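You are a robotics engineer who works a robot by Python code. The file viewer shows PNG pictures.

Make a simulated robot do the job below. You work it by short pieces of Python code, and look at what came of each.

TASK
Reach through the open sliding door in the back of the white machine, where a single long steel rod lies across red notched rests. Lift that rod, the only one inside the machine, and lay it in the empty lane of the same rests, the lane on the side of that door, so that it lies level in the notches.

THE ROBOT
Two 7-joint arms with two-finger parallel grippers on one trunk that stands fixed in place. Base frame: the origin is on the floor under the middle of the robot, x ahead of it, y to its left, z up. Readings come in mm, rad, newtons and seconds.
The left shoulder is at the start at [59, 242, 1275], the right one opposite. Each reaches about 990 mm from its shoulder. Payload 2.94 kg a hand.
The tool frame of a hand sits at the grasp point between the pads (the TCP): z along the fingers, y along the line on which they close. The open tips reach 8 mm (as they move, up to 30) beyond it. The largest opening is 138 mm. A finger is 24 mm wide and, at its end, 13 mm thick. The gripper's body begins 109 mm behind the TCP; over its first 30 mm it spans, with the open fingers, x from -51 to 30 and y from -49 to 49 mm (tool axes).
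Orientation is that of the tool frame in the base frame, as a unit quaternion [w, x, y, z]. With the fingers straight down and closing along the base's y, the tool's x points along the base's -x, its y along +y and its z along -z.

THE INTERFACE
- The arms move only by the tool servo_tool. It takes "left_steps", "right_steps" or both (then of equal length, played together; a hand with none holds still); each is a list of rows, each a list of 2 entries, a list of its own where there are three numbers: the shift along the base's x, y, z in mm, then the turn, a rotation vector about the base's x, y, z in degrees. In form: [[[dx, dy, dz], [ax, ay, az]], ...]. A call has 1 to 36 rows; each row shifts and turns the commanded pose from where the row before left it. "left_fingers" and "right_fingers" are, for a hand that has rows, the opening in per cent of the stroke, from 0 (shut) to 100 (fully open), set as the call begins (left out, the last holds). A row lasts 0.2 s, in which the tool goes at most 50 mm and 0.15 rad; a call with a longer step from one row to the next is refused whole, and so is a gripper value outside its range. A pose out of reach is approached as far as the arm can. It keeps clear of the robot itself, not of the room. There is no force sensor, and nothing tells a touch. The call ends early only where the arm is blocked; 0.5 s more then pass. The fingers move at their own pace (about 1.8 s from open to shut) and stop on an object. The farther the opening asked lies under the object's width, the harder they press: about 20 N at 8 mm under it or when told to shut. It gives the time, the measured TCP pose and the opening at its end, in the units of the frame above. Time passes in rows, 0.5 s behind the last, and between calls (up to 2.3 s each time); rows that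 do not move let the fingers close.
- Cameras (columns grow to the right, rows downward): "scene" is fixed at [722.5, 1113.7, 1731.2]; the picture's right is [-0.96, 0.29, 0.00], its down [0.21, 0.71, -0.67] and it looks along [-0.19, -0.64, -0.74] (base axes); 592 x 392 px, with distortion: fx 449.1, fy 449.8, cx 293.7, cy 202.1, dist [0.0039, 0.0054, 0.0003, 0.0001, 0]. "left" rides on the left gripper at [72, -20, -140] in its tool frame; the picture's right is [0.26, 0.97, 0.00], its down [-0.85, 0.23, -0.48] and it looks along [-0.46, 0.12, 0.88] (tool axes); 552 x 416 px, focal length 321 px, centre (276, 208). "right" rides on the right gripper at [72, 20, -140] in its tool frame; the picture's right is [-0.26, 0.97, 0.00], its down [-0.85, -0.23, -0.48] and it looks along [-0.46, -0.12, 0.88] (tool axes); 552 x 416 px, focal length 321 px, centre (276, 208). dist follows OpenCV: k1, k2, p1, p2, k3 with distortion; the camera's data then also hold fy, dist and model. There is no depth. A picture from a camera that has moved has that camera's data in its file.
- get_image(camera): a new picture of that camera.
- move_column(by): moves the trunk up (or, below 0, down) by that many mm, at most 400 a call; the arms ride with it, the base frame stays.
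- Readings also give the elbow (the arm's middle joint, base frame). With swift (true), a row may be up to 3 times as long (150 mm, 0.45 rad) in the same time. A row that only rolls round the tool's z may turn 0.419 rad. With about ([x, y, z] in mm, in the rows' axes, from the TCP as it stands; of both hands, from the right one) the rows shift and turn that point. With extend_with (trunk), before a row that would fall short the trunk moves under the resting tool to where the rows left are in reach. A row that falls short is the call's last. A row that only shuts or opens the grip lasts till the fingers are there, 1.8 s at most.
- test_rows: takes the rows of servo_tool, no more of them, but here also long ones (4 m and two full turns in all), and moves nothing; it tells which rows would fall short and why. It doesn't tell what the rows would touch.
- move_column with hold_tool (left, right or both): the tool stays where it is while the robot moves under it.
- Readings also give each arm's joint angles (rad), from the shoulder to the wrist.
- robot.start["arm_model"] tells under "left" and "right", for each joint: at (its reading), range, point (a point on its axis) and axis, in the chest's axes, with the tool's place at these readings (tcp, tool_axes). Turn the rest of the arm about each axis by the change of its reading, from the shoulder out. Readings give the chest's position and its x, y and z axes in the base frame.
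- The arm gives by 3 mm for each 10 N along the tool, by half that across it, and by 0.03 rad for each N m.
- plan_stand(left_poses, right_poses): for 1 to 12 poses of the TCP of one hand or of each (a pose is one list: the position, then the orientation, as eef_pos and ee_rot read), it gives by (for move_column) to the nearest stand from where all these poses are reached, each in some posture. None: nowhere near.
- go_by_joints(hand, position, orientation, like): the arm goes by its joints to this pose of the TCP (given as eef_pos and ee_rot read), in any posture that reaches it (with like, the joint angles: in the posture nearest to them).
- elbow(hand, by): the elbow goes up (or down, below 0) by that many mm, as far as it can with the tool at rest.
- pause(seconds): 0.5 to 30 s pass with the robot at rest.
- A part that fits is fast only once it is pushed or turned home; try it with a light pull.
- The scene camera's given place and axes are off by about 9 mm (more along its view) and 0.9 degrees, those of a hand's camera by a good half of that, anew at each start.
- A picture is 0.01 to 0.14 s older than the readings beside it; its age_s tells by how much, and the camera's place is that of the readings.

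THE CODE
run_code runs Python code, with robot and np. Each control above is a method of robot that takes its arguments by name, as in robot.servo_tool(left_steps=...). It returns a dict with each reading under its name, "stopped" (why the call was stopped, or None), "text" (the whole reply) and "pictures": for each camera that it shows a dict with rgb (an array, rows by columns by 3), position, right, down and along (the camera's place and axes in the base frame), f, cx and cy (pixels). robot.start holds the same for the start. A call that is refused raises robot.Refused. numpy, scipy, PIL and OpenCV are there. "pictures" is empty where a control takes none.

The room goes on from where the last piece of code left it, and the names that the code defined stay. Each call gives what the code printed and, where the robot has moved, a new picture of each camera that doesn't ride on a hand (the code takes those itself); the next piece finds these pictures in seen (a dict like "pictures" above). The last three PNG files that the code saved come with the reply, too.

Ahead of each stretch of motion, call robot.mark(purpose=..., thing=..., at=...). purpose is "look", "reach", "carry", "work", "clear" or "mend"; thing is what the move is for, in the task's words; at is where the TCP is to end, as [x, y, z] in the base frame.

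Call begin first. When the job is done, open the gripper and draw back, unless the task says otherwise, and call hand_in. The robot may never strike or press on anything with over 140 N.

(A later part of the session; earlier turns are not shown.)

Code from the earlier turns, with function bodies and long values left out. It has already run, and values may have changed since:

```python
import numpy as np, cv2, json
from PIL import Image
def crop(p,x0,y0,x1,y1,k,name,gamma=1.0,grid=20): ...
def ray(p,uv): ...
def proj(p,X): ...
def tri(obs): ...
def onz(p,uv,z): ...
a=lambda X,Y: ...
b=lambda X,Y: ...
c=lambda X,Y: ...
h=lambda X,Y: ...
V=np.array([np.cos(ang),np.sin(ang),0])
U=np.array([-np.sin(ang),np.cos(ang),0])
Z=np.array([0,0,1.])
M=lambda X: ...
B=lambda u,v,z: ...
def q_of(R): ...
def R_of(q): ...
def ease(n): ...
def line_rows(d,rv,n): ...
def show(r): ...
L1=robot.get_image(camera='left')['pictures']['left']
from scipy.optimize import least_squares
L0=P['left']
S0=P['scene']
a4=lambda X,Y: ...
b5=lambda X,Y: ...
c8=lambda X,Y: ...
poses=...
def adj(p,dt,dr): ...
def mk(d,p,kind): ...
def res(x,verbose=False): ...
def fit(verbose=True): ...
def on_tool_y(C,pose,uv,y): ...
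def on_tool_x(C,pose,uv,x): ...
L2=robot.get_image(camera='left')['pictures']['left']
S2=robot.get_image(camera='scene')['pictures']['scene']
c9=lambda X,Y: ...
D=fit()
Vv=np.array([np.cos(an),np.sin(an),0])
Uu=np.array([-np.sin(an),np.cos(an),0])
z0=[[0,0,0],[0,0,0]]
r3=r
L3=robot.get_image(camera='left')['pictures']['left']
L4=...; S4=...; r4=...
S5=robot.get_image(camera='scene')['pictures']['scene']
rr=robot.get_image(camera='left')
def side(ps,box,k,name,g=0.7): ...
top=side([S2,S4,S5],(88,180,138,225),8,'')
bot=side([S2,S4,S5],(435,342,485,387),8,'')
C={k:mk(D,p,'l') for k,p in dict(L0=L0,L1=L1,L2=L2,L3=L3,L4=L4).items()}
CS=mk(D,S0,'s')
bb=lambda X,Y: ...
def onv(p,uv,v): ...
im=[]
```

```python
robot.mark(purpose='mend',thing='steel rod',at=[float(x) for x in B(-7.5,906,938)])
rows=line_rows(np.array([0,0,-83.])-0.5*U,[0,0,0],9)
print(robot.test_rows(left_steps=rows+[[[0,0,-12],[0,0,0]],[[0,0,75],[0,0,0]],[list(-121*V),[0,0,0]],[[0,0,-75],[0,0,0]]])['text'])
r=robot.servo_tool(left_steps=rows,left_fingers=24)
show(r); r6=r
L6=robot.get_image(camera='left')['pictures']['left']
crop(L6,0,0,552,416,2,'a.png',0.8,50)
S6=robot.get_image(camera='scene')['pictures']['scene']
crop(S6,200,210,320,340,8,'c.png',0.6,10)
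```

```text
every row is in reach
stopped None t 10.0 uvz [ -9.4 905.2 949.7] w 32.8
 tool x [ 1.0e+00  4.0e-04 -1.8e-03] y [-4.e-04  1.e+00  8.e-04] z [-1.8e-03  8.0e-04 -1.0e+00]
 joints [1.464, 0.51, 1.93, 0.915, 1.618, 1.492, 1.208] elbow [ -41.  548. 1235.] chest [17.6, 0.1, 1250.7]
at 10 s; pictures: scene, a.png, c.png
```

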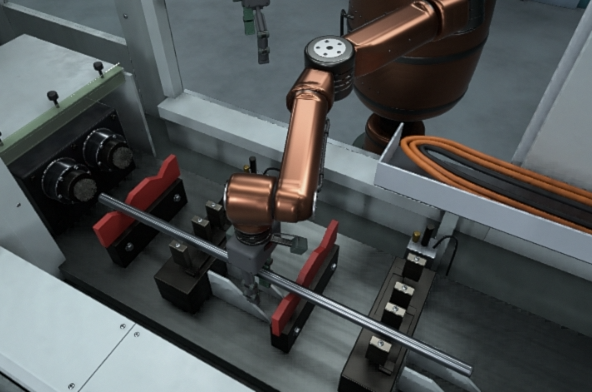

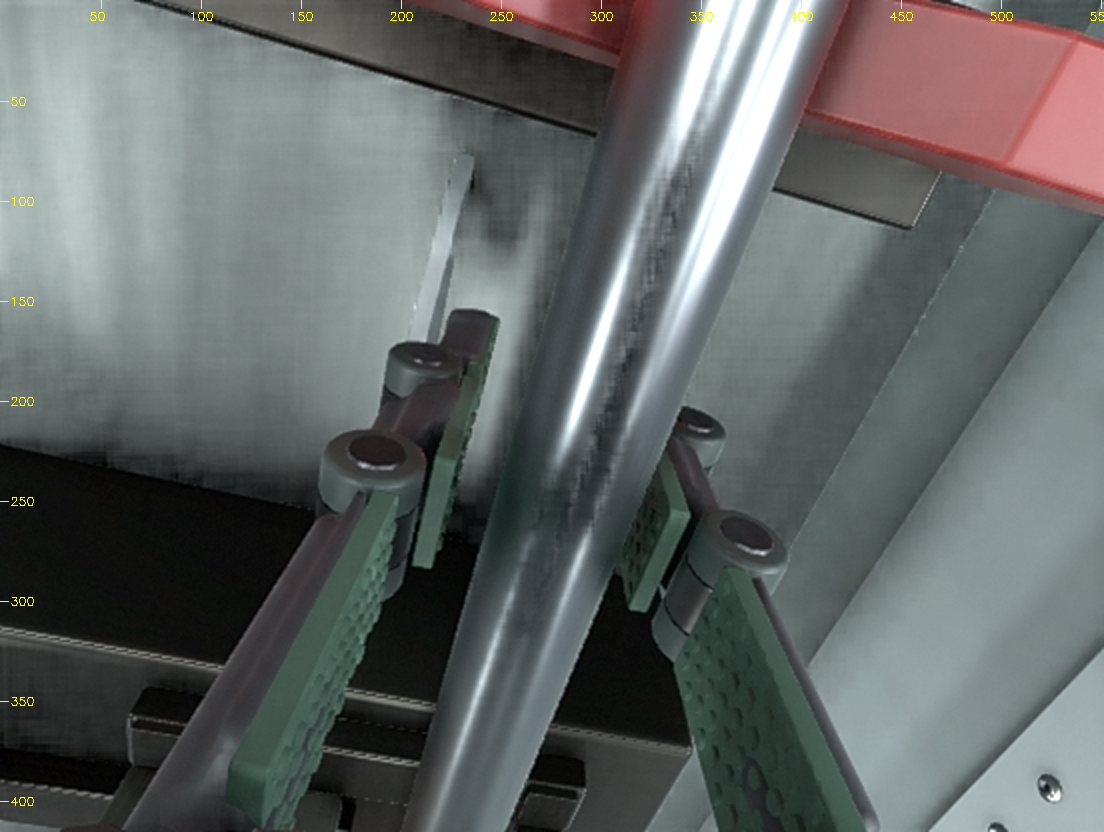

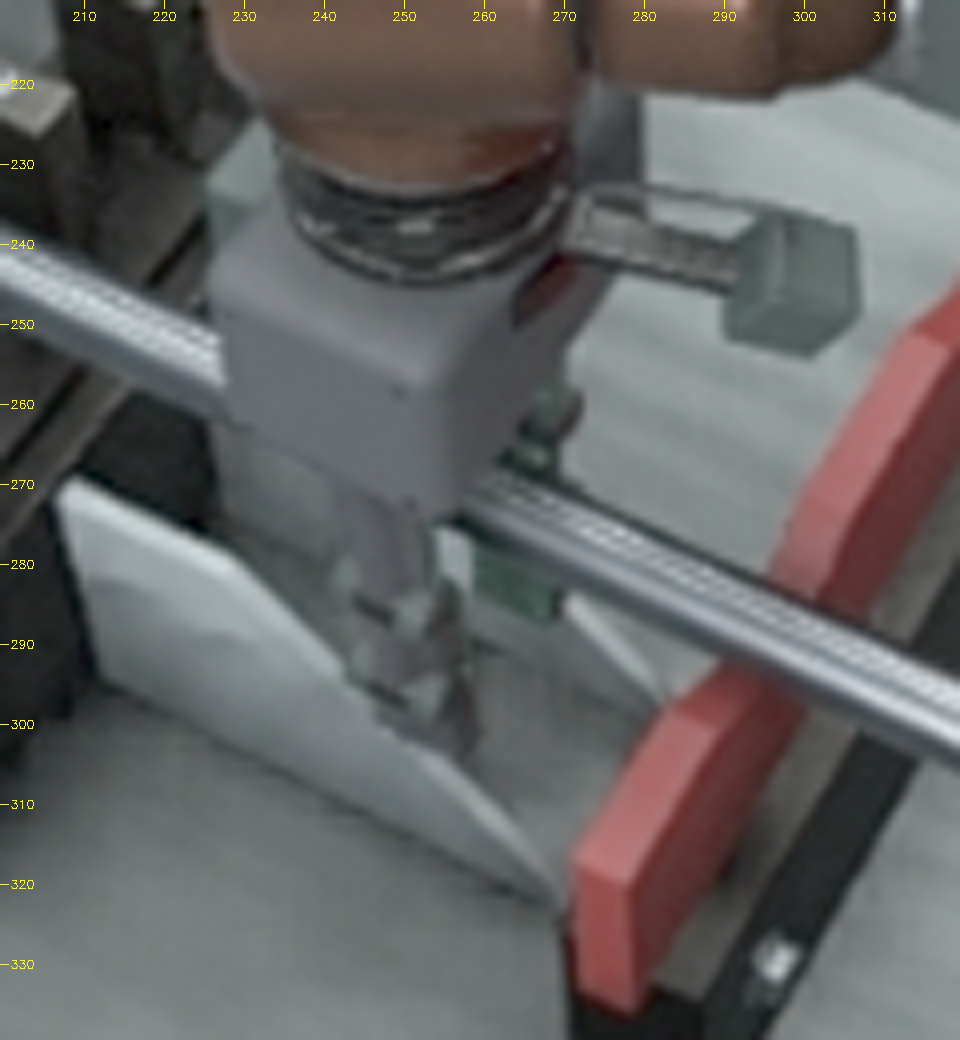

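```python
robot.mark(purpose='mend',thing='steel rod',at=[float(x) for x in B(-7.7,906,937.7)])
d=1.0*U+0.5*V-12*Z
rows=[[list(map(float,d*0.6)),[0,0,0]],[list(map(float,d*0.4)),[0,0,0]]]+[z0]*3
r=robot.servo_tool(left_steps=rows,left_fingers=0)
show(r); r7=r
L7=robot.get_image(camera='left')['pictures']['left']
crop(L7,0,0,552,416,2,'a.png',0.8,50)
S7=robot.get_image(camera='scene')['pictures']['scene']
crop(S7,200,210,320,340,8,'c.png',0.6,10)
```

```text
stopped None t 11.0 uvz [ -7.6 905.6 937.4] w 0.1
 tool x [ 1.0e+00  4.0e-04 -2.2e-03] y [-4.0e-04  1.0e+00  5.2e-03] z [-0.0022  0.0052 -1.    ]
 joints [1.447, 0.508, 1.941, 0.911, 1.628, 1.473, 1.206] elbow [ -40.  549. 1226.] chest [16.5, -0.6, 1250.1]
at 11 s; pictures: scene, a.png, c.png
```

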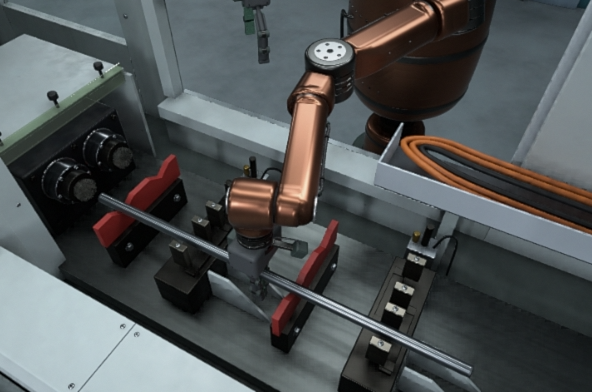

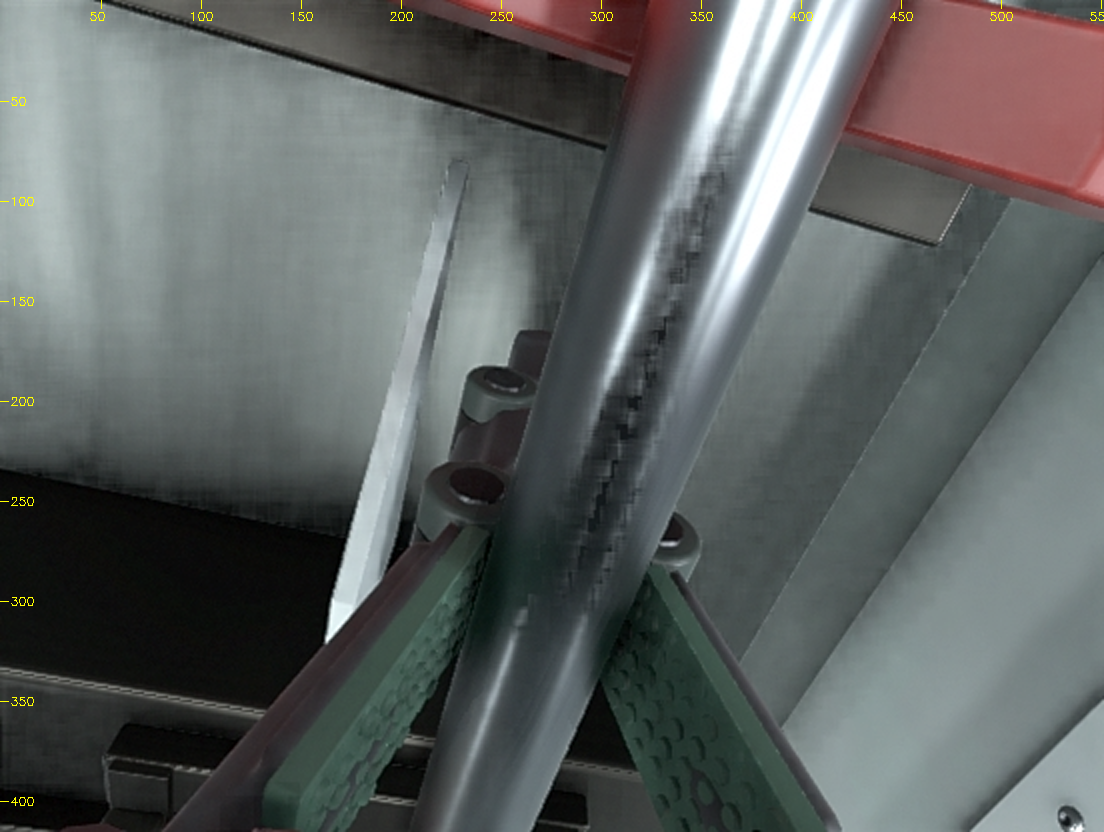

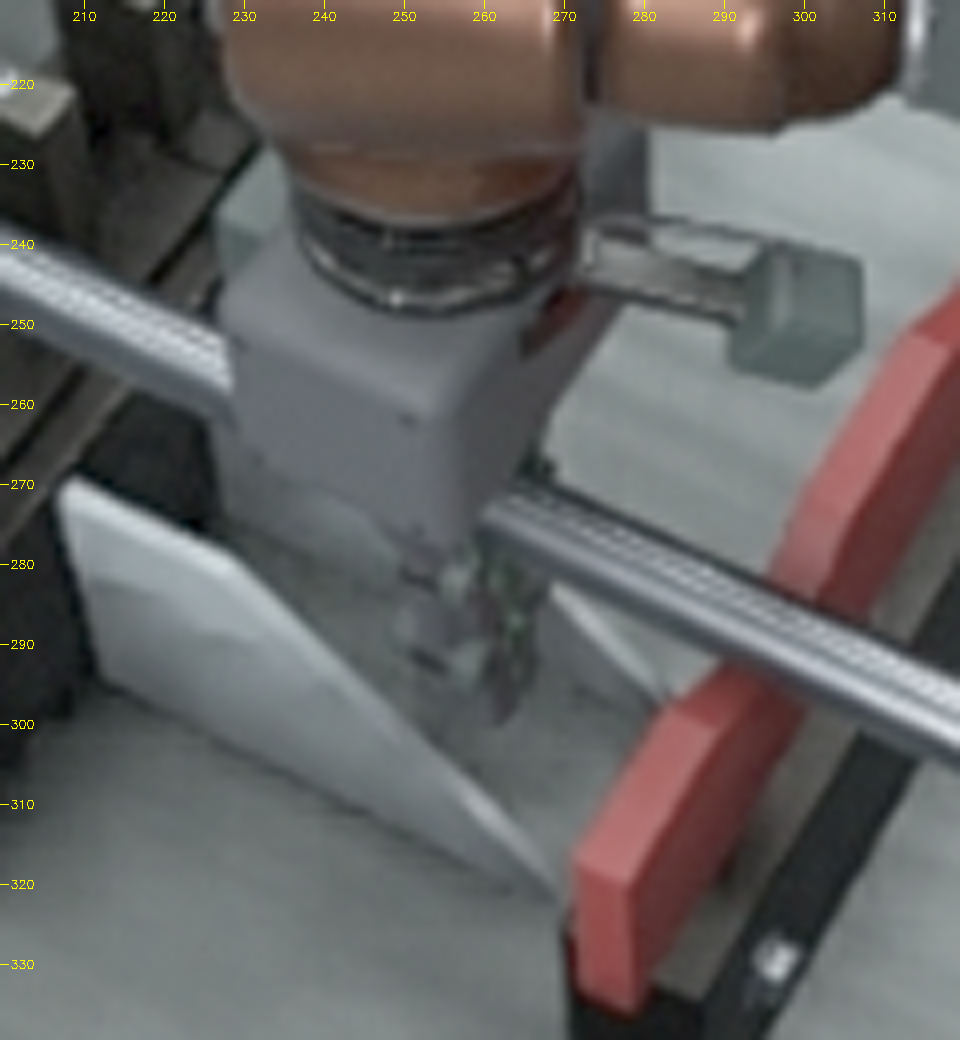

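```python
robot.mark(purpose='carry',thing='steel rod',at=[float(x) for x in B(-7.6,785,940)])
r=robot.servo_tool(left_steps=line_rows([0,0,45],[0,0,0],7))
show(r); r8=r
L8=robot.get_image(camera='left')['pictures']['left']
crop(L8,0,0,552,416,2,'a.png',0.8,50)
S8=robot.get_image(camera='scene')['pictures']['scene']
top=side([S2,S8],(85,170,140,220),10,'');bot=side([S2,S8],(435,340,490,390),10,'')
Image.fromarray(np.vstack([top,bot])).save('b.png')
```

```text
stopped None t 13.0 uvz [ -6.3 909.3 979.7] w 1.8
 tool x [ 1.e+00  4.e-04 -8.e-04] y [-4.0e-04  1.0e+00 -1.8e-03] z [-8.0e-04 -1.8e-03 -1.0e+00]
 joints [1.508, 0.522, 1.906, 0.927, 1.593, 1.532, 1.199] elbow [ -39.  547. 1255.] chest [20.1, 2.3, 1250.7]
at 13 s; pictures: scene, a.png, b.png
```

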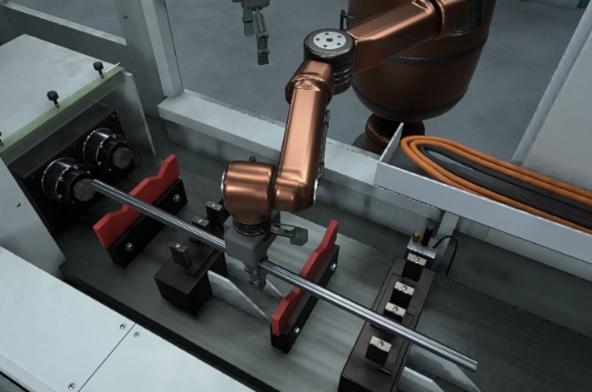

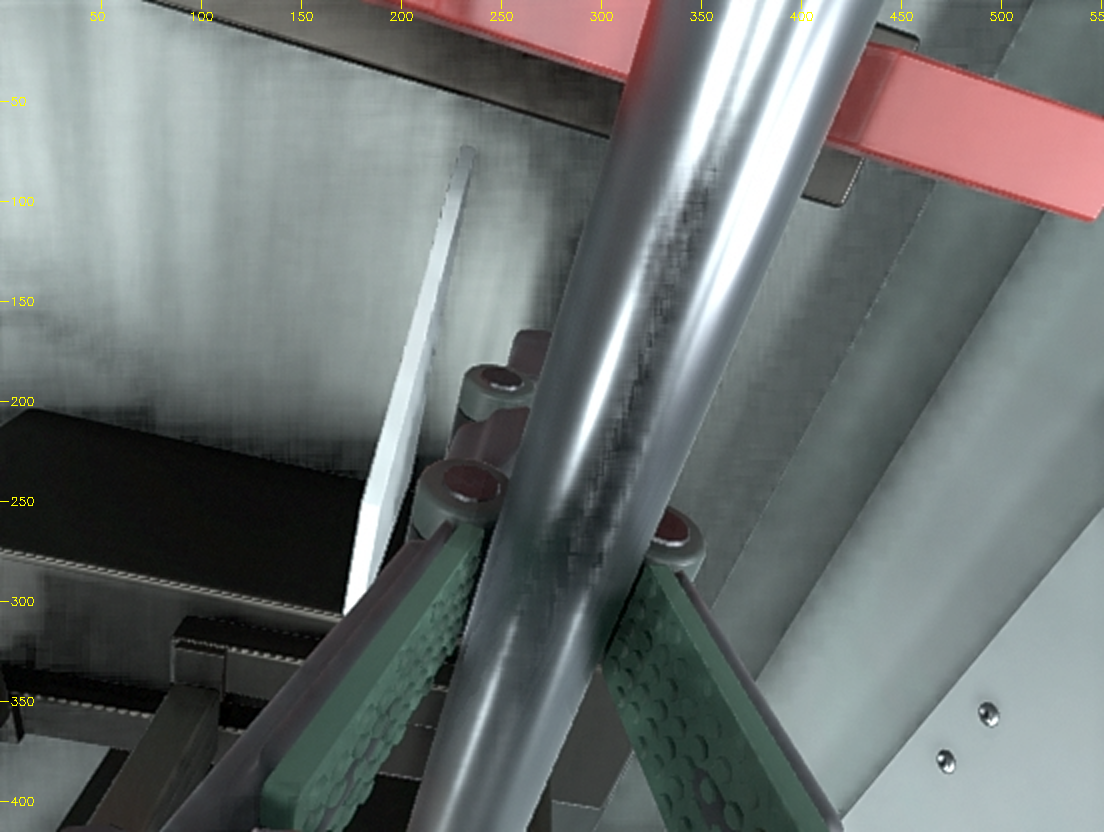

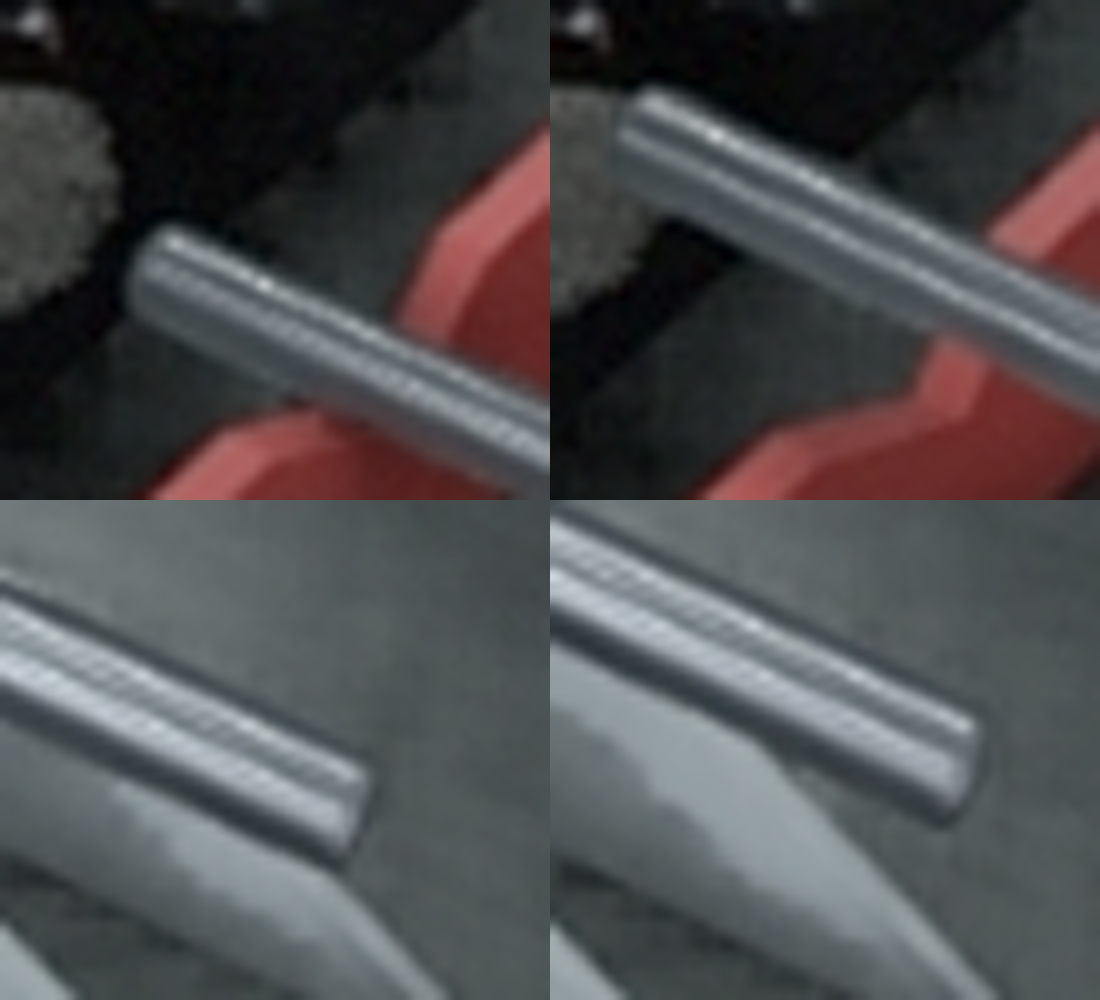

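```python
def ends(e1,e2,du=0):
    out=[]
    for uv,u in ((e1,D['ue1']+du),(e2,D['ue2']+du)):
        out.append(uv)
    return out
def rodfit(e1,e2,vmid,zmid=None):
    L=D['ue2']-D['ue1']
    def f(x):
        um,vm,zm,yaw,pit=x
        d=np.array([1,yaw,pit]);d/=np.linalg.norm(d);m=np.array([um,vm,zm])
        A=m-d*L/2;Bb=m+d*L/2
        return np.r_[(proj(CS,B(*A))-e1)/.4,(proj(CS,B(*Bb))-e2)/.4,(vm-vmid)/1.0]
    so=least_squares(f,[-7,vmid,1030,0,0]);um,vm,zm,yaw,pit=so.x
    sd=np.sqrt(np.diag(np.linalg.inv(so.jac.T@so.jac)))
    print('mid',so.x[:3].round(1),'yaw,pitch deg',np.degrees(so.x[3:]).round(2),'sd',np.degrees(sd[3:]).round(2),'ends z',round(zm-pit*L/2,1),round(zm+pit*L/2,1),'v',round(vm-yaw*L/2,1),round(vm+yaw*L/2,1))
rodfit((99.9,196.7),(470.8,370.7),906)
rodfit((93.9,182.9),(476.8,366.4),909.3)
rr=robot.test_rows(left_steps=[[[0,0,25],[0,0,0]],[list(-123*V),[0,0,0]],[[0,0,-70],[0,0,0]]]);print(rr['text'])
```

```text
mid [  -7.9  906.  1000.9] yaw,pitch deg [0.13 0.21] sd [0.26 0.46] ends z 999.4 1002.4 v 905.1 906.9
mid [  -6.8  909.3 1039.7] yaw,pitch deg [ 0.63 -0.49] sd [0.26 0.45] ends z 1043.2 1036.2 v 904.8 913.8
every row is in reach
at 13 s; pictures: scene
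```

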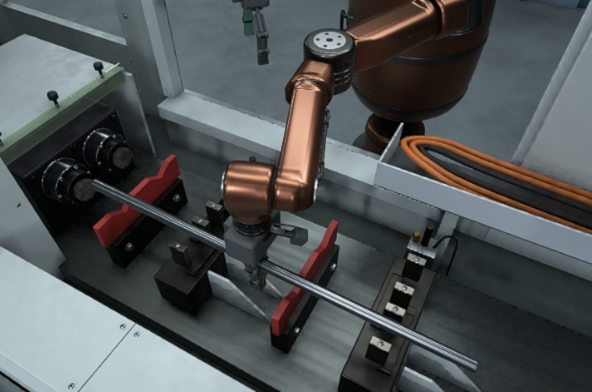

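```python
def sm(t,a0,a1):
    x=np.clip((t-a0)/(a1-a0),0,1);return 0.5-0.5*np.cos(np.pi*x)
n=15;t=np.linspace(0,1,n+1)
dv=785.3-909.3
path=np.array([B(-1.0*sm(x,.1,.95),dv*sm(x,.1,.95),26*sm(x,0,.35)-24*sm(x,.68,1)) for x in t])
rows=[[list(map(float,d)),[0,0,0]] for d in np.diff(path,axis=0)]
print(robot.test_rows(left_steps=rows)['text'])
robot.mark(purpose='carry',thing='steel rod',at=[float(x) for x in B(-7.4,785.3,938)])
r=robot.servo_tool(left_steps=rows)
show(r); r9=r
L9=robot.get_image(camera='left')['pictures']['left']
crop(L9,0,0,552,416,2,'a.png',0.8,50)
S9=robot.get_image(camera='scene')['pictures']['scene']
crop(S9,100,120,520,350,3,'b.png',0.7,20)
p=np.array(r['left_eef_pos'])
for u in (D['ue1'],D['ue2']): print(proj(CS,B(u-1.2,M(p)[1],p[2]+60)))
```

```text
every row is in reach
stopped None t 17.5 uvz [ -9.4 782.5 983.4] w 2.3
 tool x [1.0e+00 4.0e-04 1.1e-03] y [-4.0e-04  1.0e+00 -2.6e-03] z [ 0.0011 -0.0026 -1.    ]
 joints [1.632, 0.141, 1.918, 1.66, 1.607, 1.527, 0.866] elbow [-159.  456. 1262.] chest [17.9, 2.9, 1253.1]
[132.62886682 149.27082309]
[494.92429875 298.53164628]
at 18 s; pictures: scene, a.png, b.png
```

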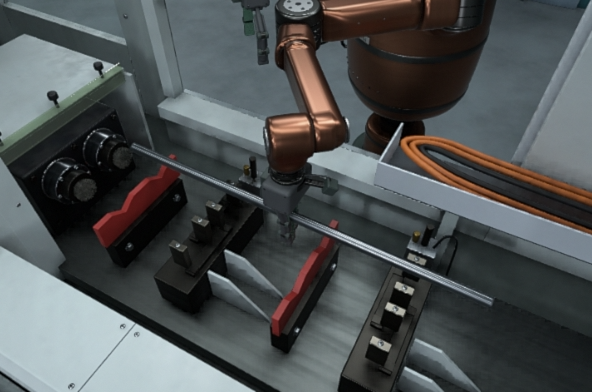

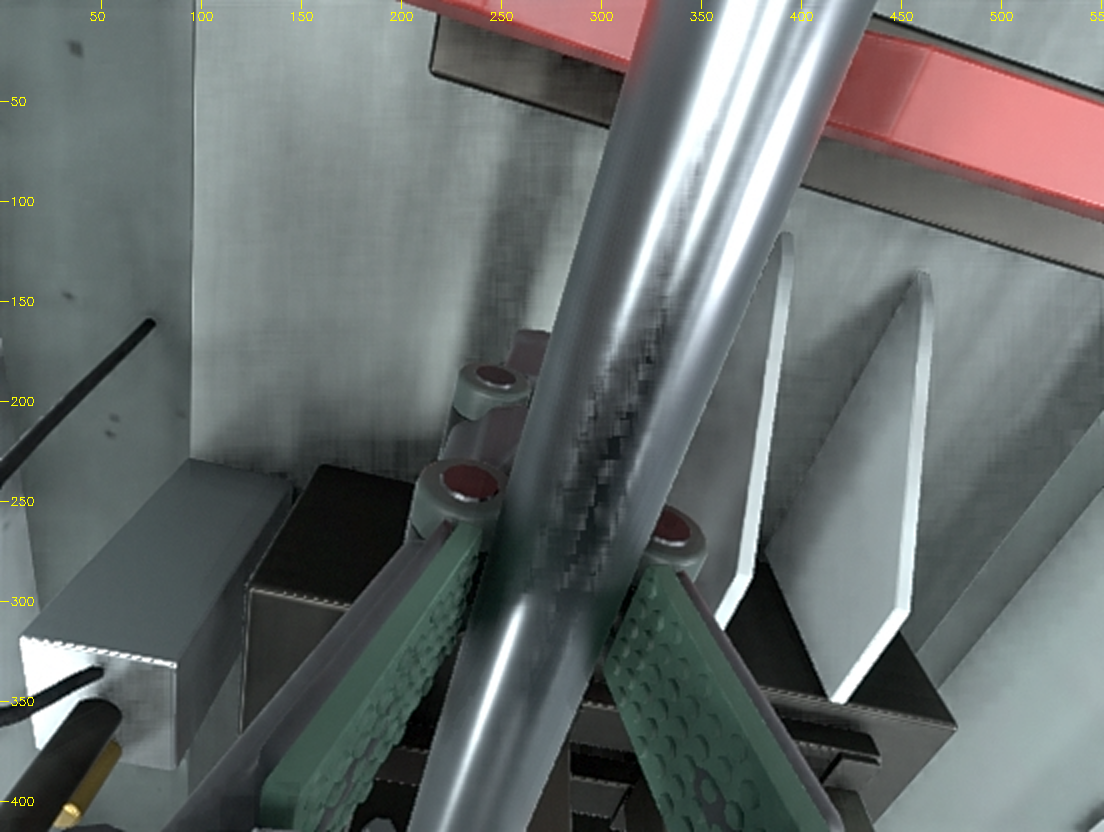

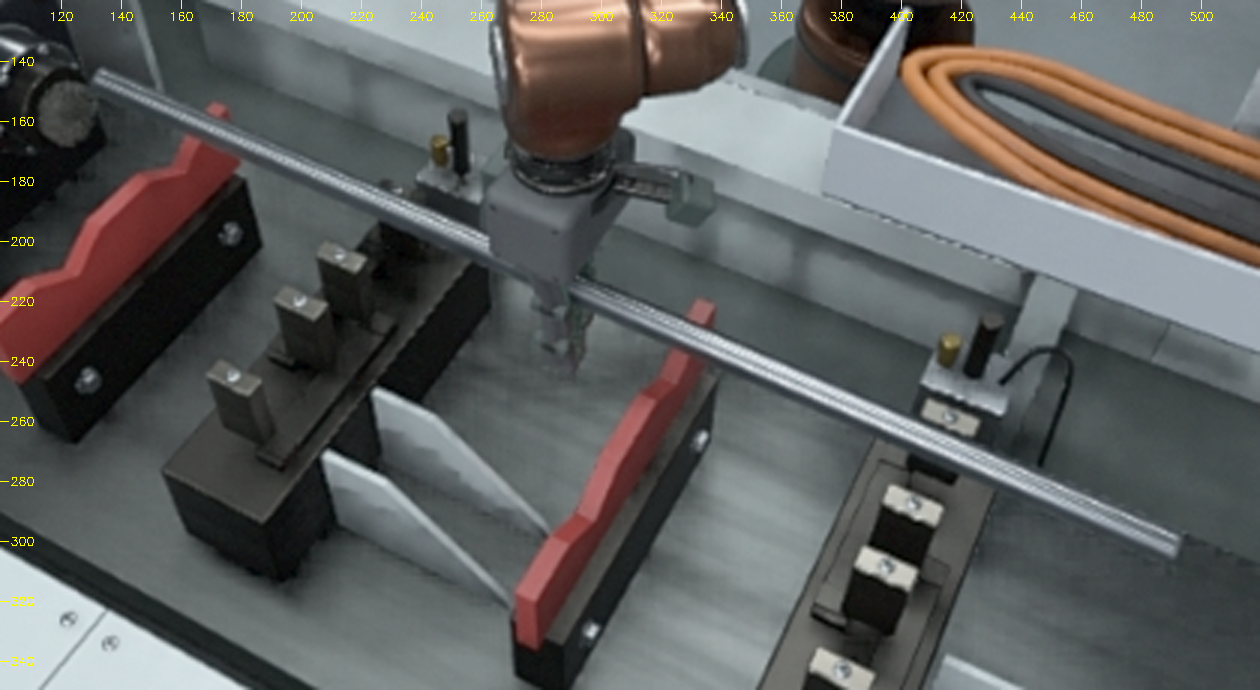

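```python
crop(S9,120,130,170,170,14,'a.png',0.7,5)
crop(S9,460,280,510,320,14,'b.png',0.7,5)
rodfit((133.2,145.0),(492.3,302.0),782.5)
# rod axis in the hand from the hand camera's silhouettes
def axis_in_hand(Lp,rd,le,ri):
    Cc=mk(D,Lp,'l');p=np.array(rd['left_eef_pos']);R=R_of(rd['left_ee_rot'])
    ns=[]
    for e in (le,ri):
        o,d1=ray(Cc,h(*e[0]));o,d2=ray(Cc,h(*e[1]));n=np.cross(d1,d2);n/=np.linalg.norm(n)
        ns.append(n*np.sign(n@V))
    ax=np.cross(*ns);ax/=np.linalg.norm(ax);ax*=np.sign(ax@U)
    X=np.linalg.solve(np.array([ns[0],ns[1],U]),[ns[0]@o+D['rr'],ns[1]@o-D['rr'],p@U])
    print('axis',np.degrees(M(ax)[1:]).round(2),'point',M(X).round(1))
axis_in_hand(L7,r7,[(630,72),(411,830)],[(845,128),(528,830)])
axis_in_hand(L8,r8,[(624,80),(409,830)],[(826,143),(526,830)])
axis_in_hand(L9,r9,[(624,76),(408,830)],[(822,140),(524,830)])
```

```text
mid [  -9.7  782.5 1045.3] yaw,pitch deg [ 0.93 -0.73] sd [0.29 0.37] ends z 1050.4 1040.1 v 775.8 789.2
axis [-0.04  0.94] point [ -7.6 906.3 997. ]
axis [ 0.02 -0.25] point [  -6.3  910.1 1038.1]
axis [ 0.14 -0.44] point [  -9.4  784.5 1041.4]
at 18 s; pictures: a.png, b.png
```

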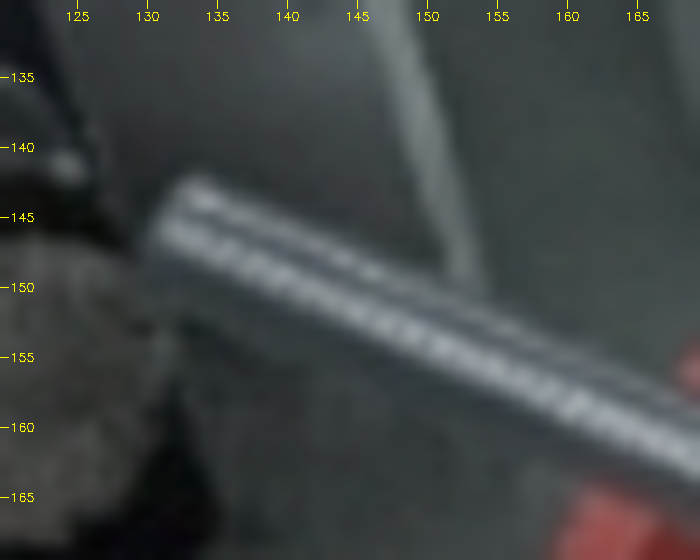

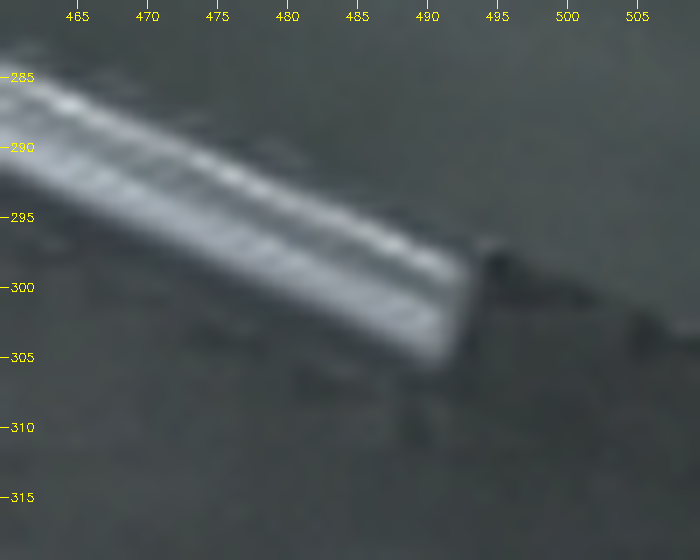

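```python
robot.mark(purpose='carry',thing='steel rod',at=[float(x) for x in B(-7.6,785,937.4)])
r=robot.servo_tool(left_steps=line_rows(B(1,3.2,-47),[0,0,0],9))
show(r); r10=r
L10=robot.get_image(camera='left')['pictures']['left']
crop(L10,0,0,552,416,2,'a.png',0.8,50)
S10=robot.get_image(camera='scene')['pictures']['scene']
crop(S10,100,120,520,350,3,'b.png',0.7,20)
for u in (D['ue1'],D['ue2']): print(proj(CS,(u*Uu+D['vn']*Vv+D['zr']*Z)))
```

```text
stopped None t 19.5 uvz [ -7.1 785.7 942.7] w 2.3
 tool x [1.     0.0022 0.0034] y [-0.0022  1.      0.0029] z [ 0.0034  0.0029 -1.    ]
 joints [1.573, 0.136, 1.96, 1.632, 1.667, 1.471, 0.873] elbow [-154.  455. 1239.] chest [16.9, 1.3, 1254.1]
[136.76355667 163.37012668]
[486.74420515 311.97522602]
at 20 s; pictures: scene, a.png, b.png
```

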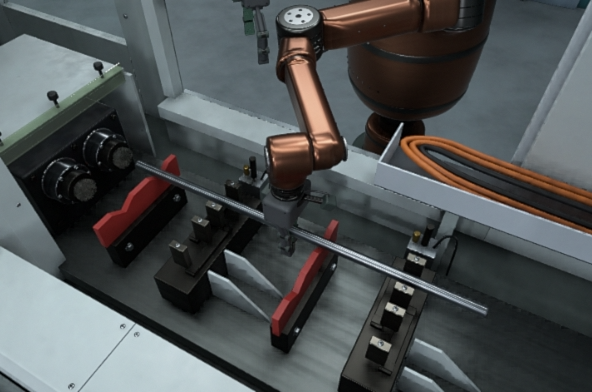

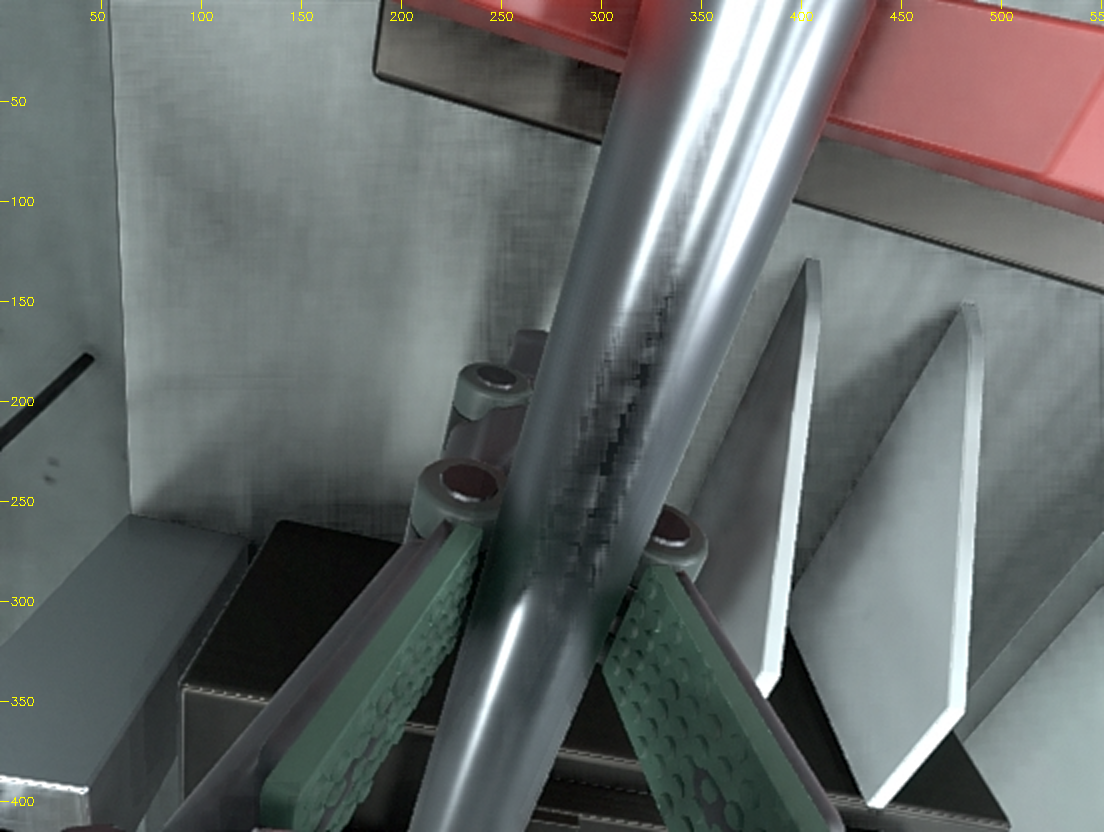

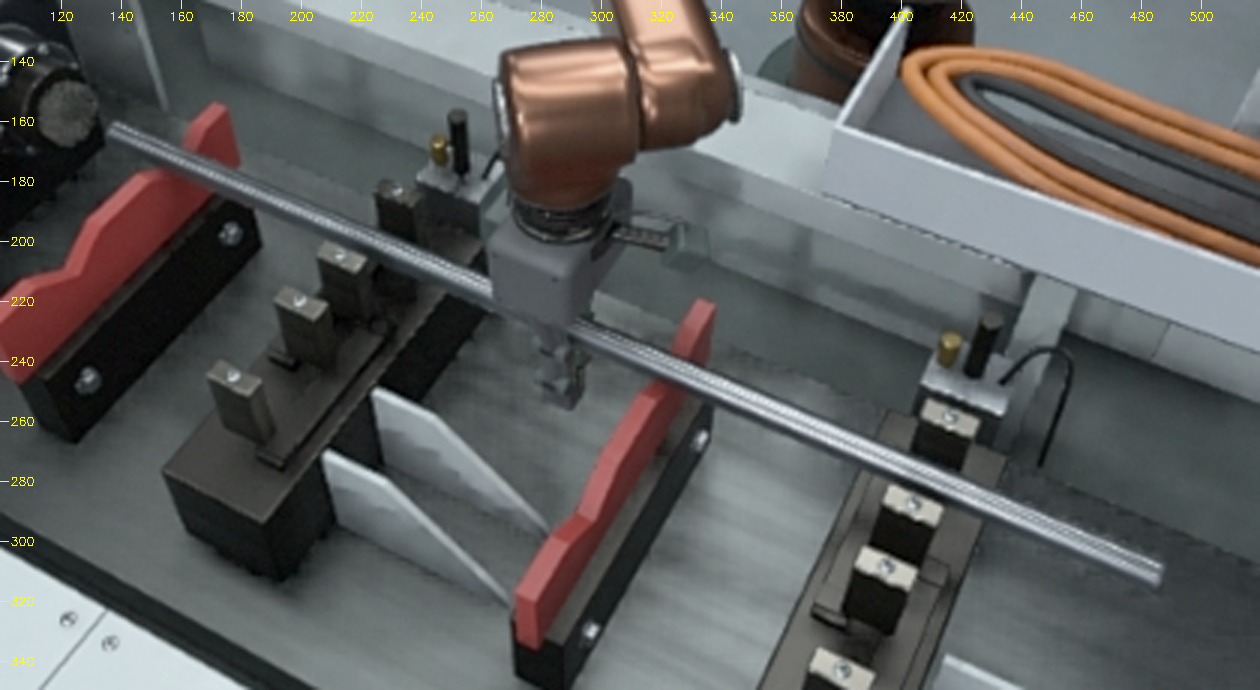

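```python
n=14;t=np.linspace(0,1,n+1)
path=np.array([B(75*sm(x,.48,1),-100*sm(x,.48,1),240*sm(x,0,.9)) for x in t])
rows=[[list(map(float,d)),[0,0,0]] for d in np.diff(path,axis=0)]
tr=robot.test_rows(left_steps=rows)['text'];print(tr)
robot.mark(purpose='clear',thing='steel rod',at=[float(x) for x in np.array(r10['left_eef_pos'])+path[-1]])
r=robot.servo_tool(left_steps=[z0],left_fingers=40)
show(r)
if r['left_gripper_width']>45 and 'every row' in tr:
    r=robot.servo_tool(left_steps=rows,left_fingers=100)
    show(r)
L11=robot.get_image(camera='left')['pictures']['left']
crop(L11,0,0,552,416,2,'a.png',0.8,50)
S11=robot.get_image(camera='scene')['pictures']['scene']
crop(S11,100,120,520,350,3,'b.png',0.7,20)
Image.fromarray(np.hstack([side([S11],(125,145,195,205),9,''),side([S11],(290,215,360,275),9,'')])).save('c.png')
```

```text
every row is in reach
stopped None t 21.3 uvz [ -6.  785.2 936.3] w 55.0
 tool x [ 1.      0.0022 -0.0034] y [-0.0022  1.     -0.0029] z [-0.0034 -0.0029 -1.    ]
 joints [1.564, 0.147, 1.967, 1.618, 1.674, 1.471, 0.873] elbow [-150.  461. 1238.] chest [16.0, 0.5, 1253.5]
stopped None t 24.7 uvz [  69.9  686.3 1177.2] w 138.1
 tool x [ 1.      0.0022 -0.0018] y [-2.2e-03  1.0e+00  8.0e-04] z [-1.8e-03  8.0e-04 -1.0e+00]
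 joints [1.902, 0.148, 1.663, 1.99, 1.26, 1.705, 0.564] elbow [-168.  423. 1377.] chest [16.4, 0.9, 1261.1]
at 25 s; pictures: scene, a.png, b.png, c.png
```

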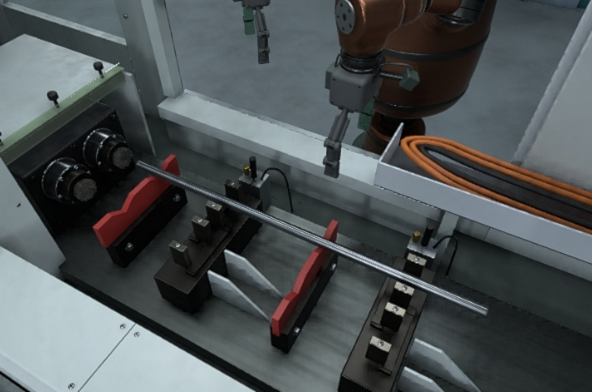

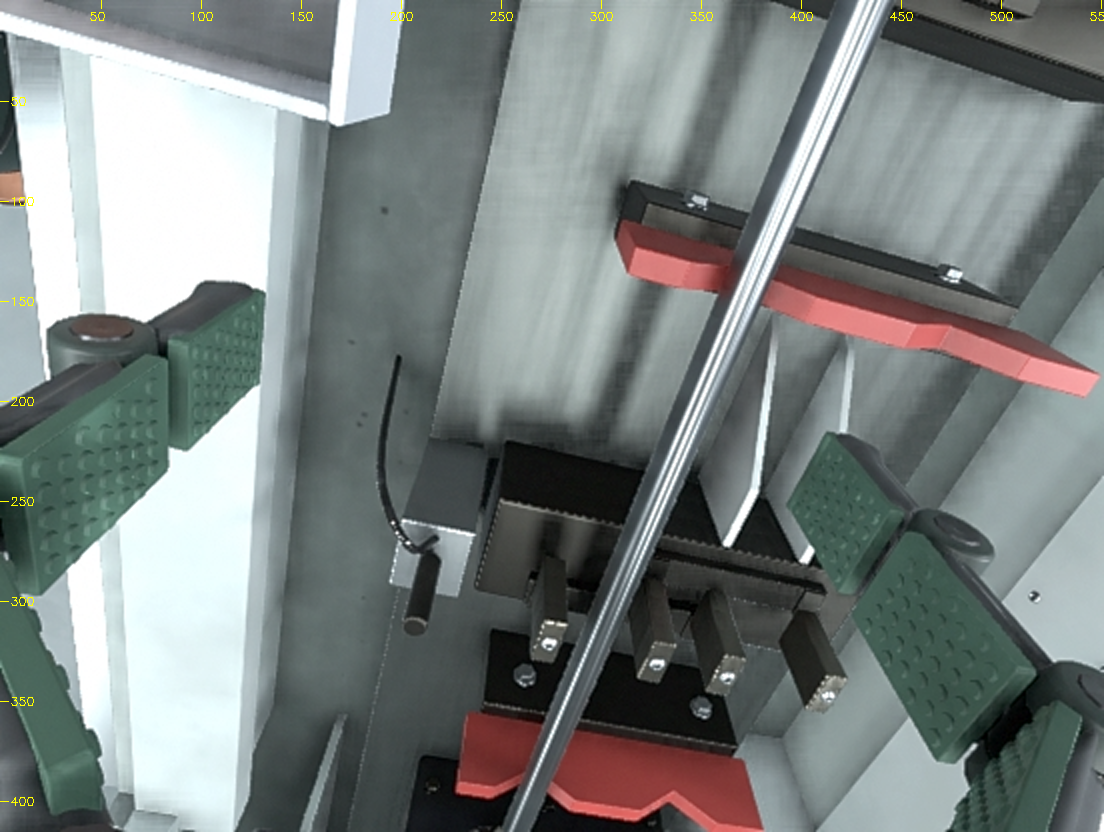

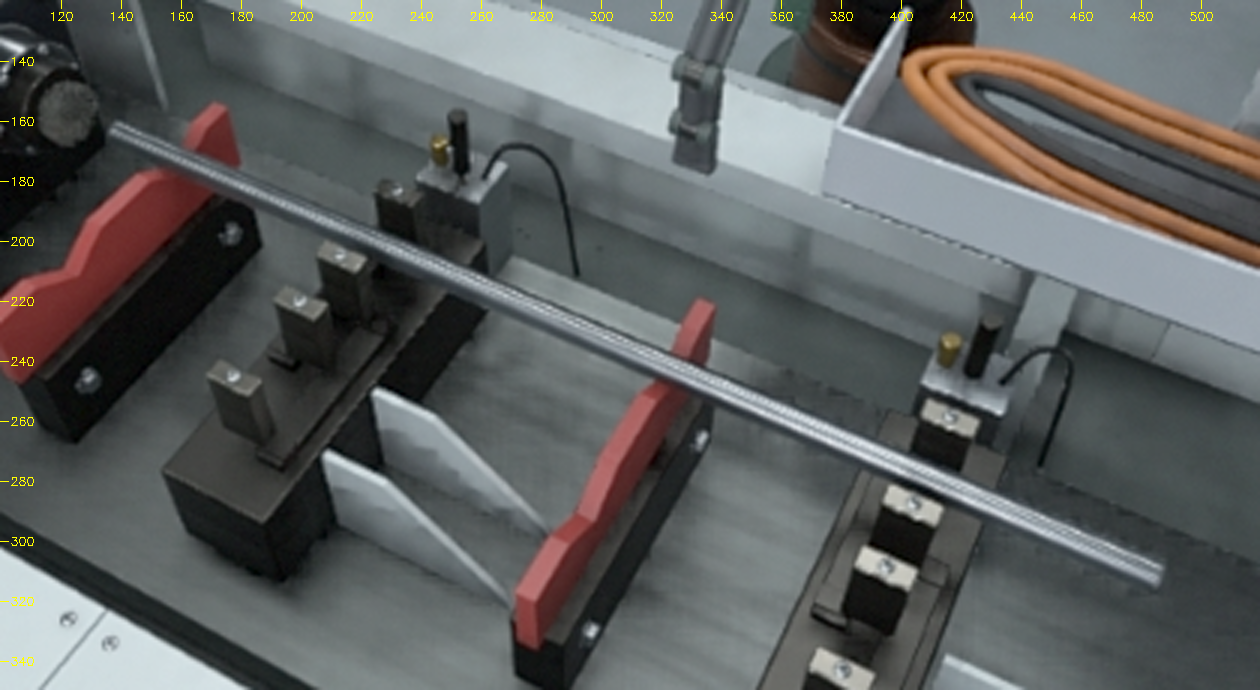

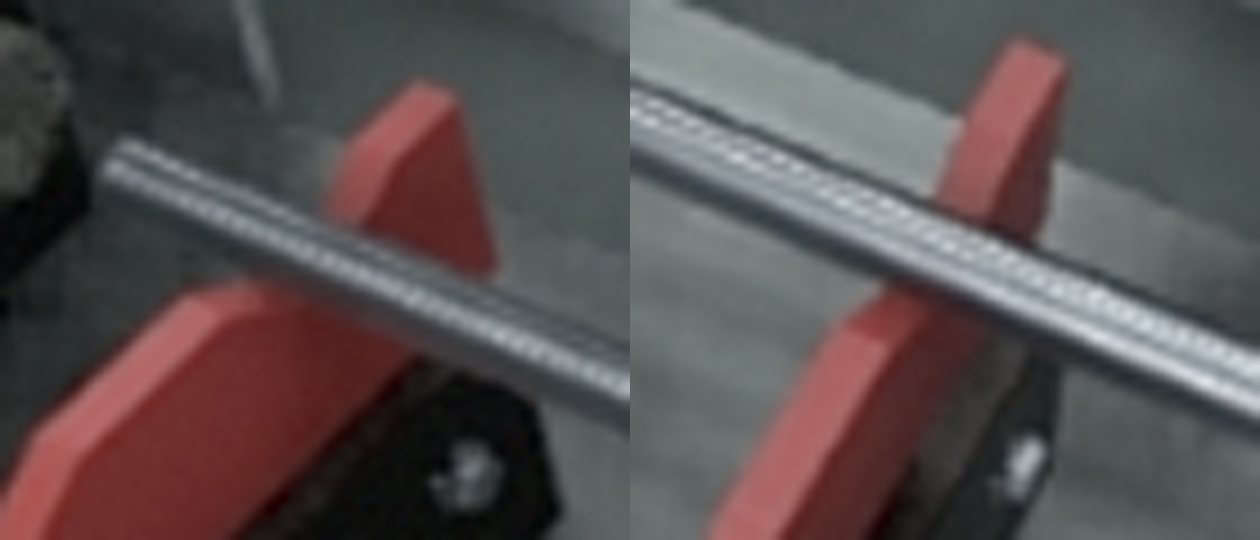

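Request:
hand_in()

```text
Handed in.
```

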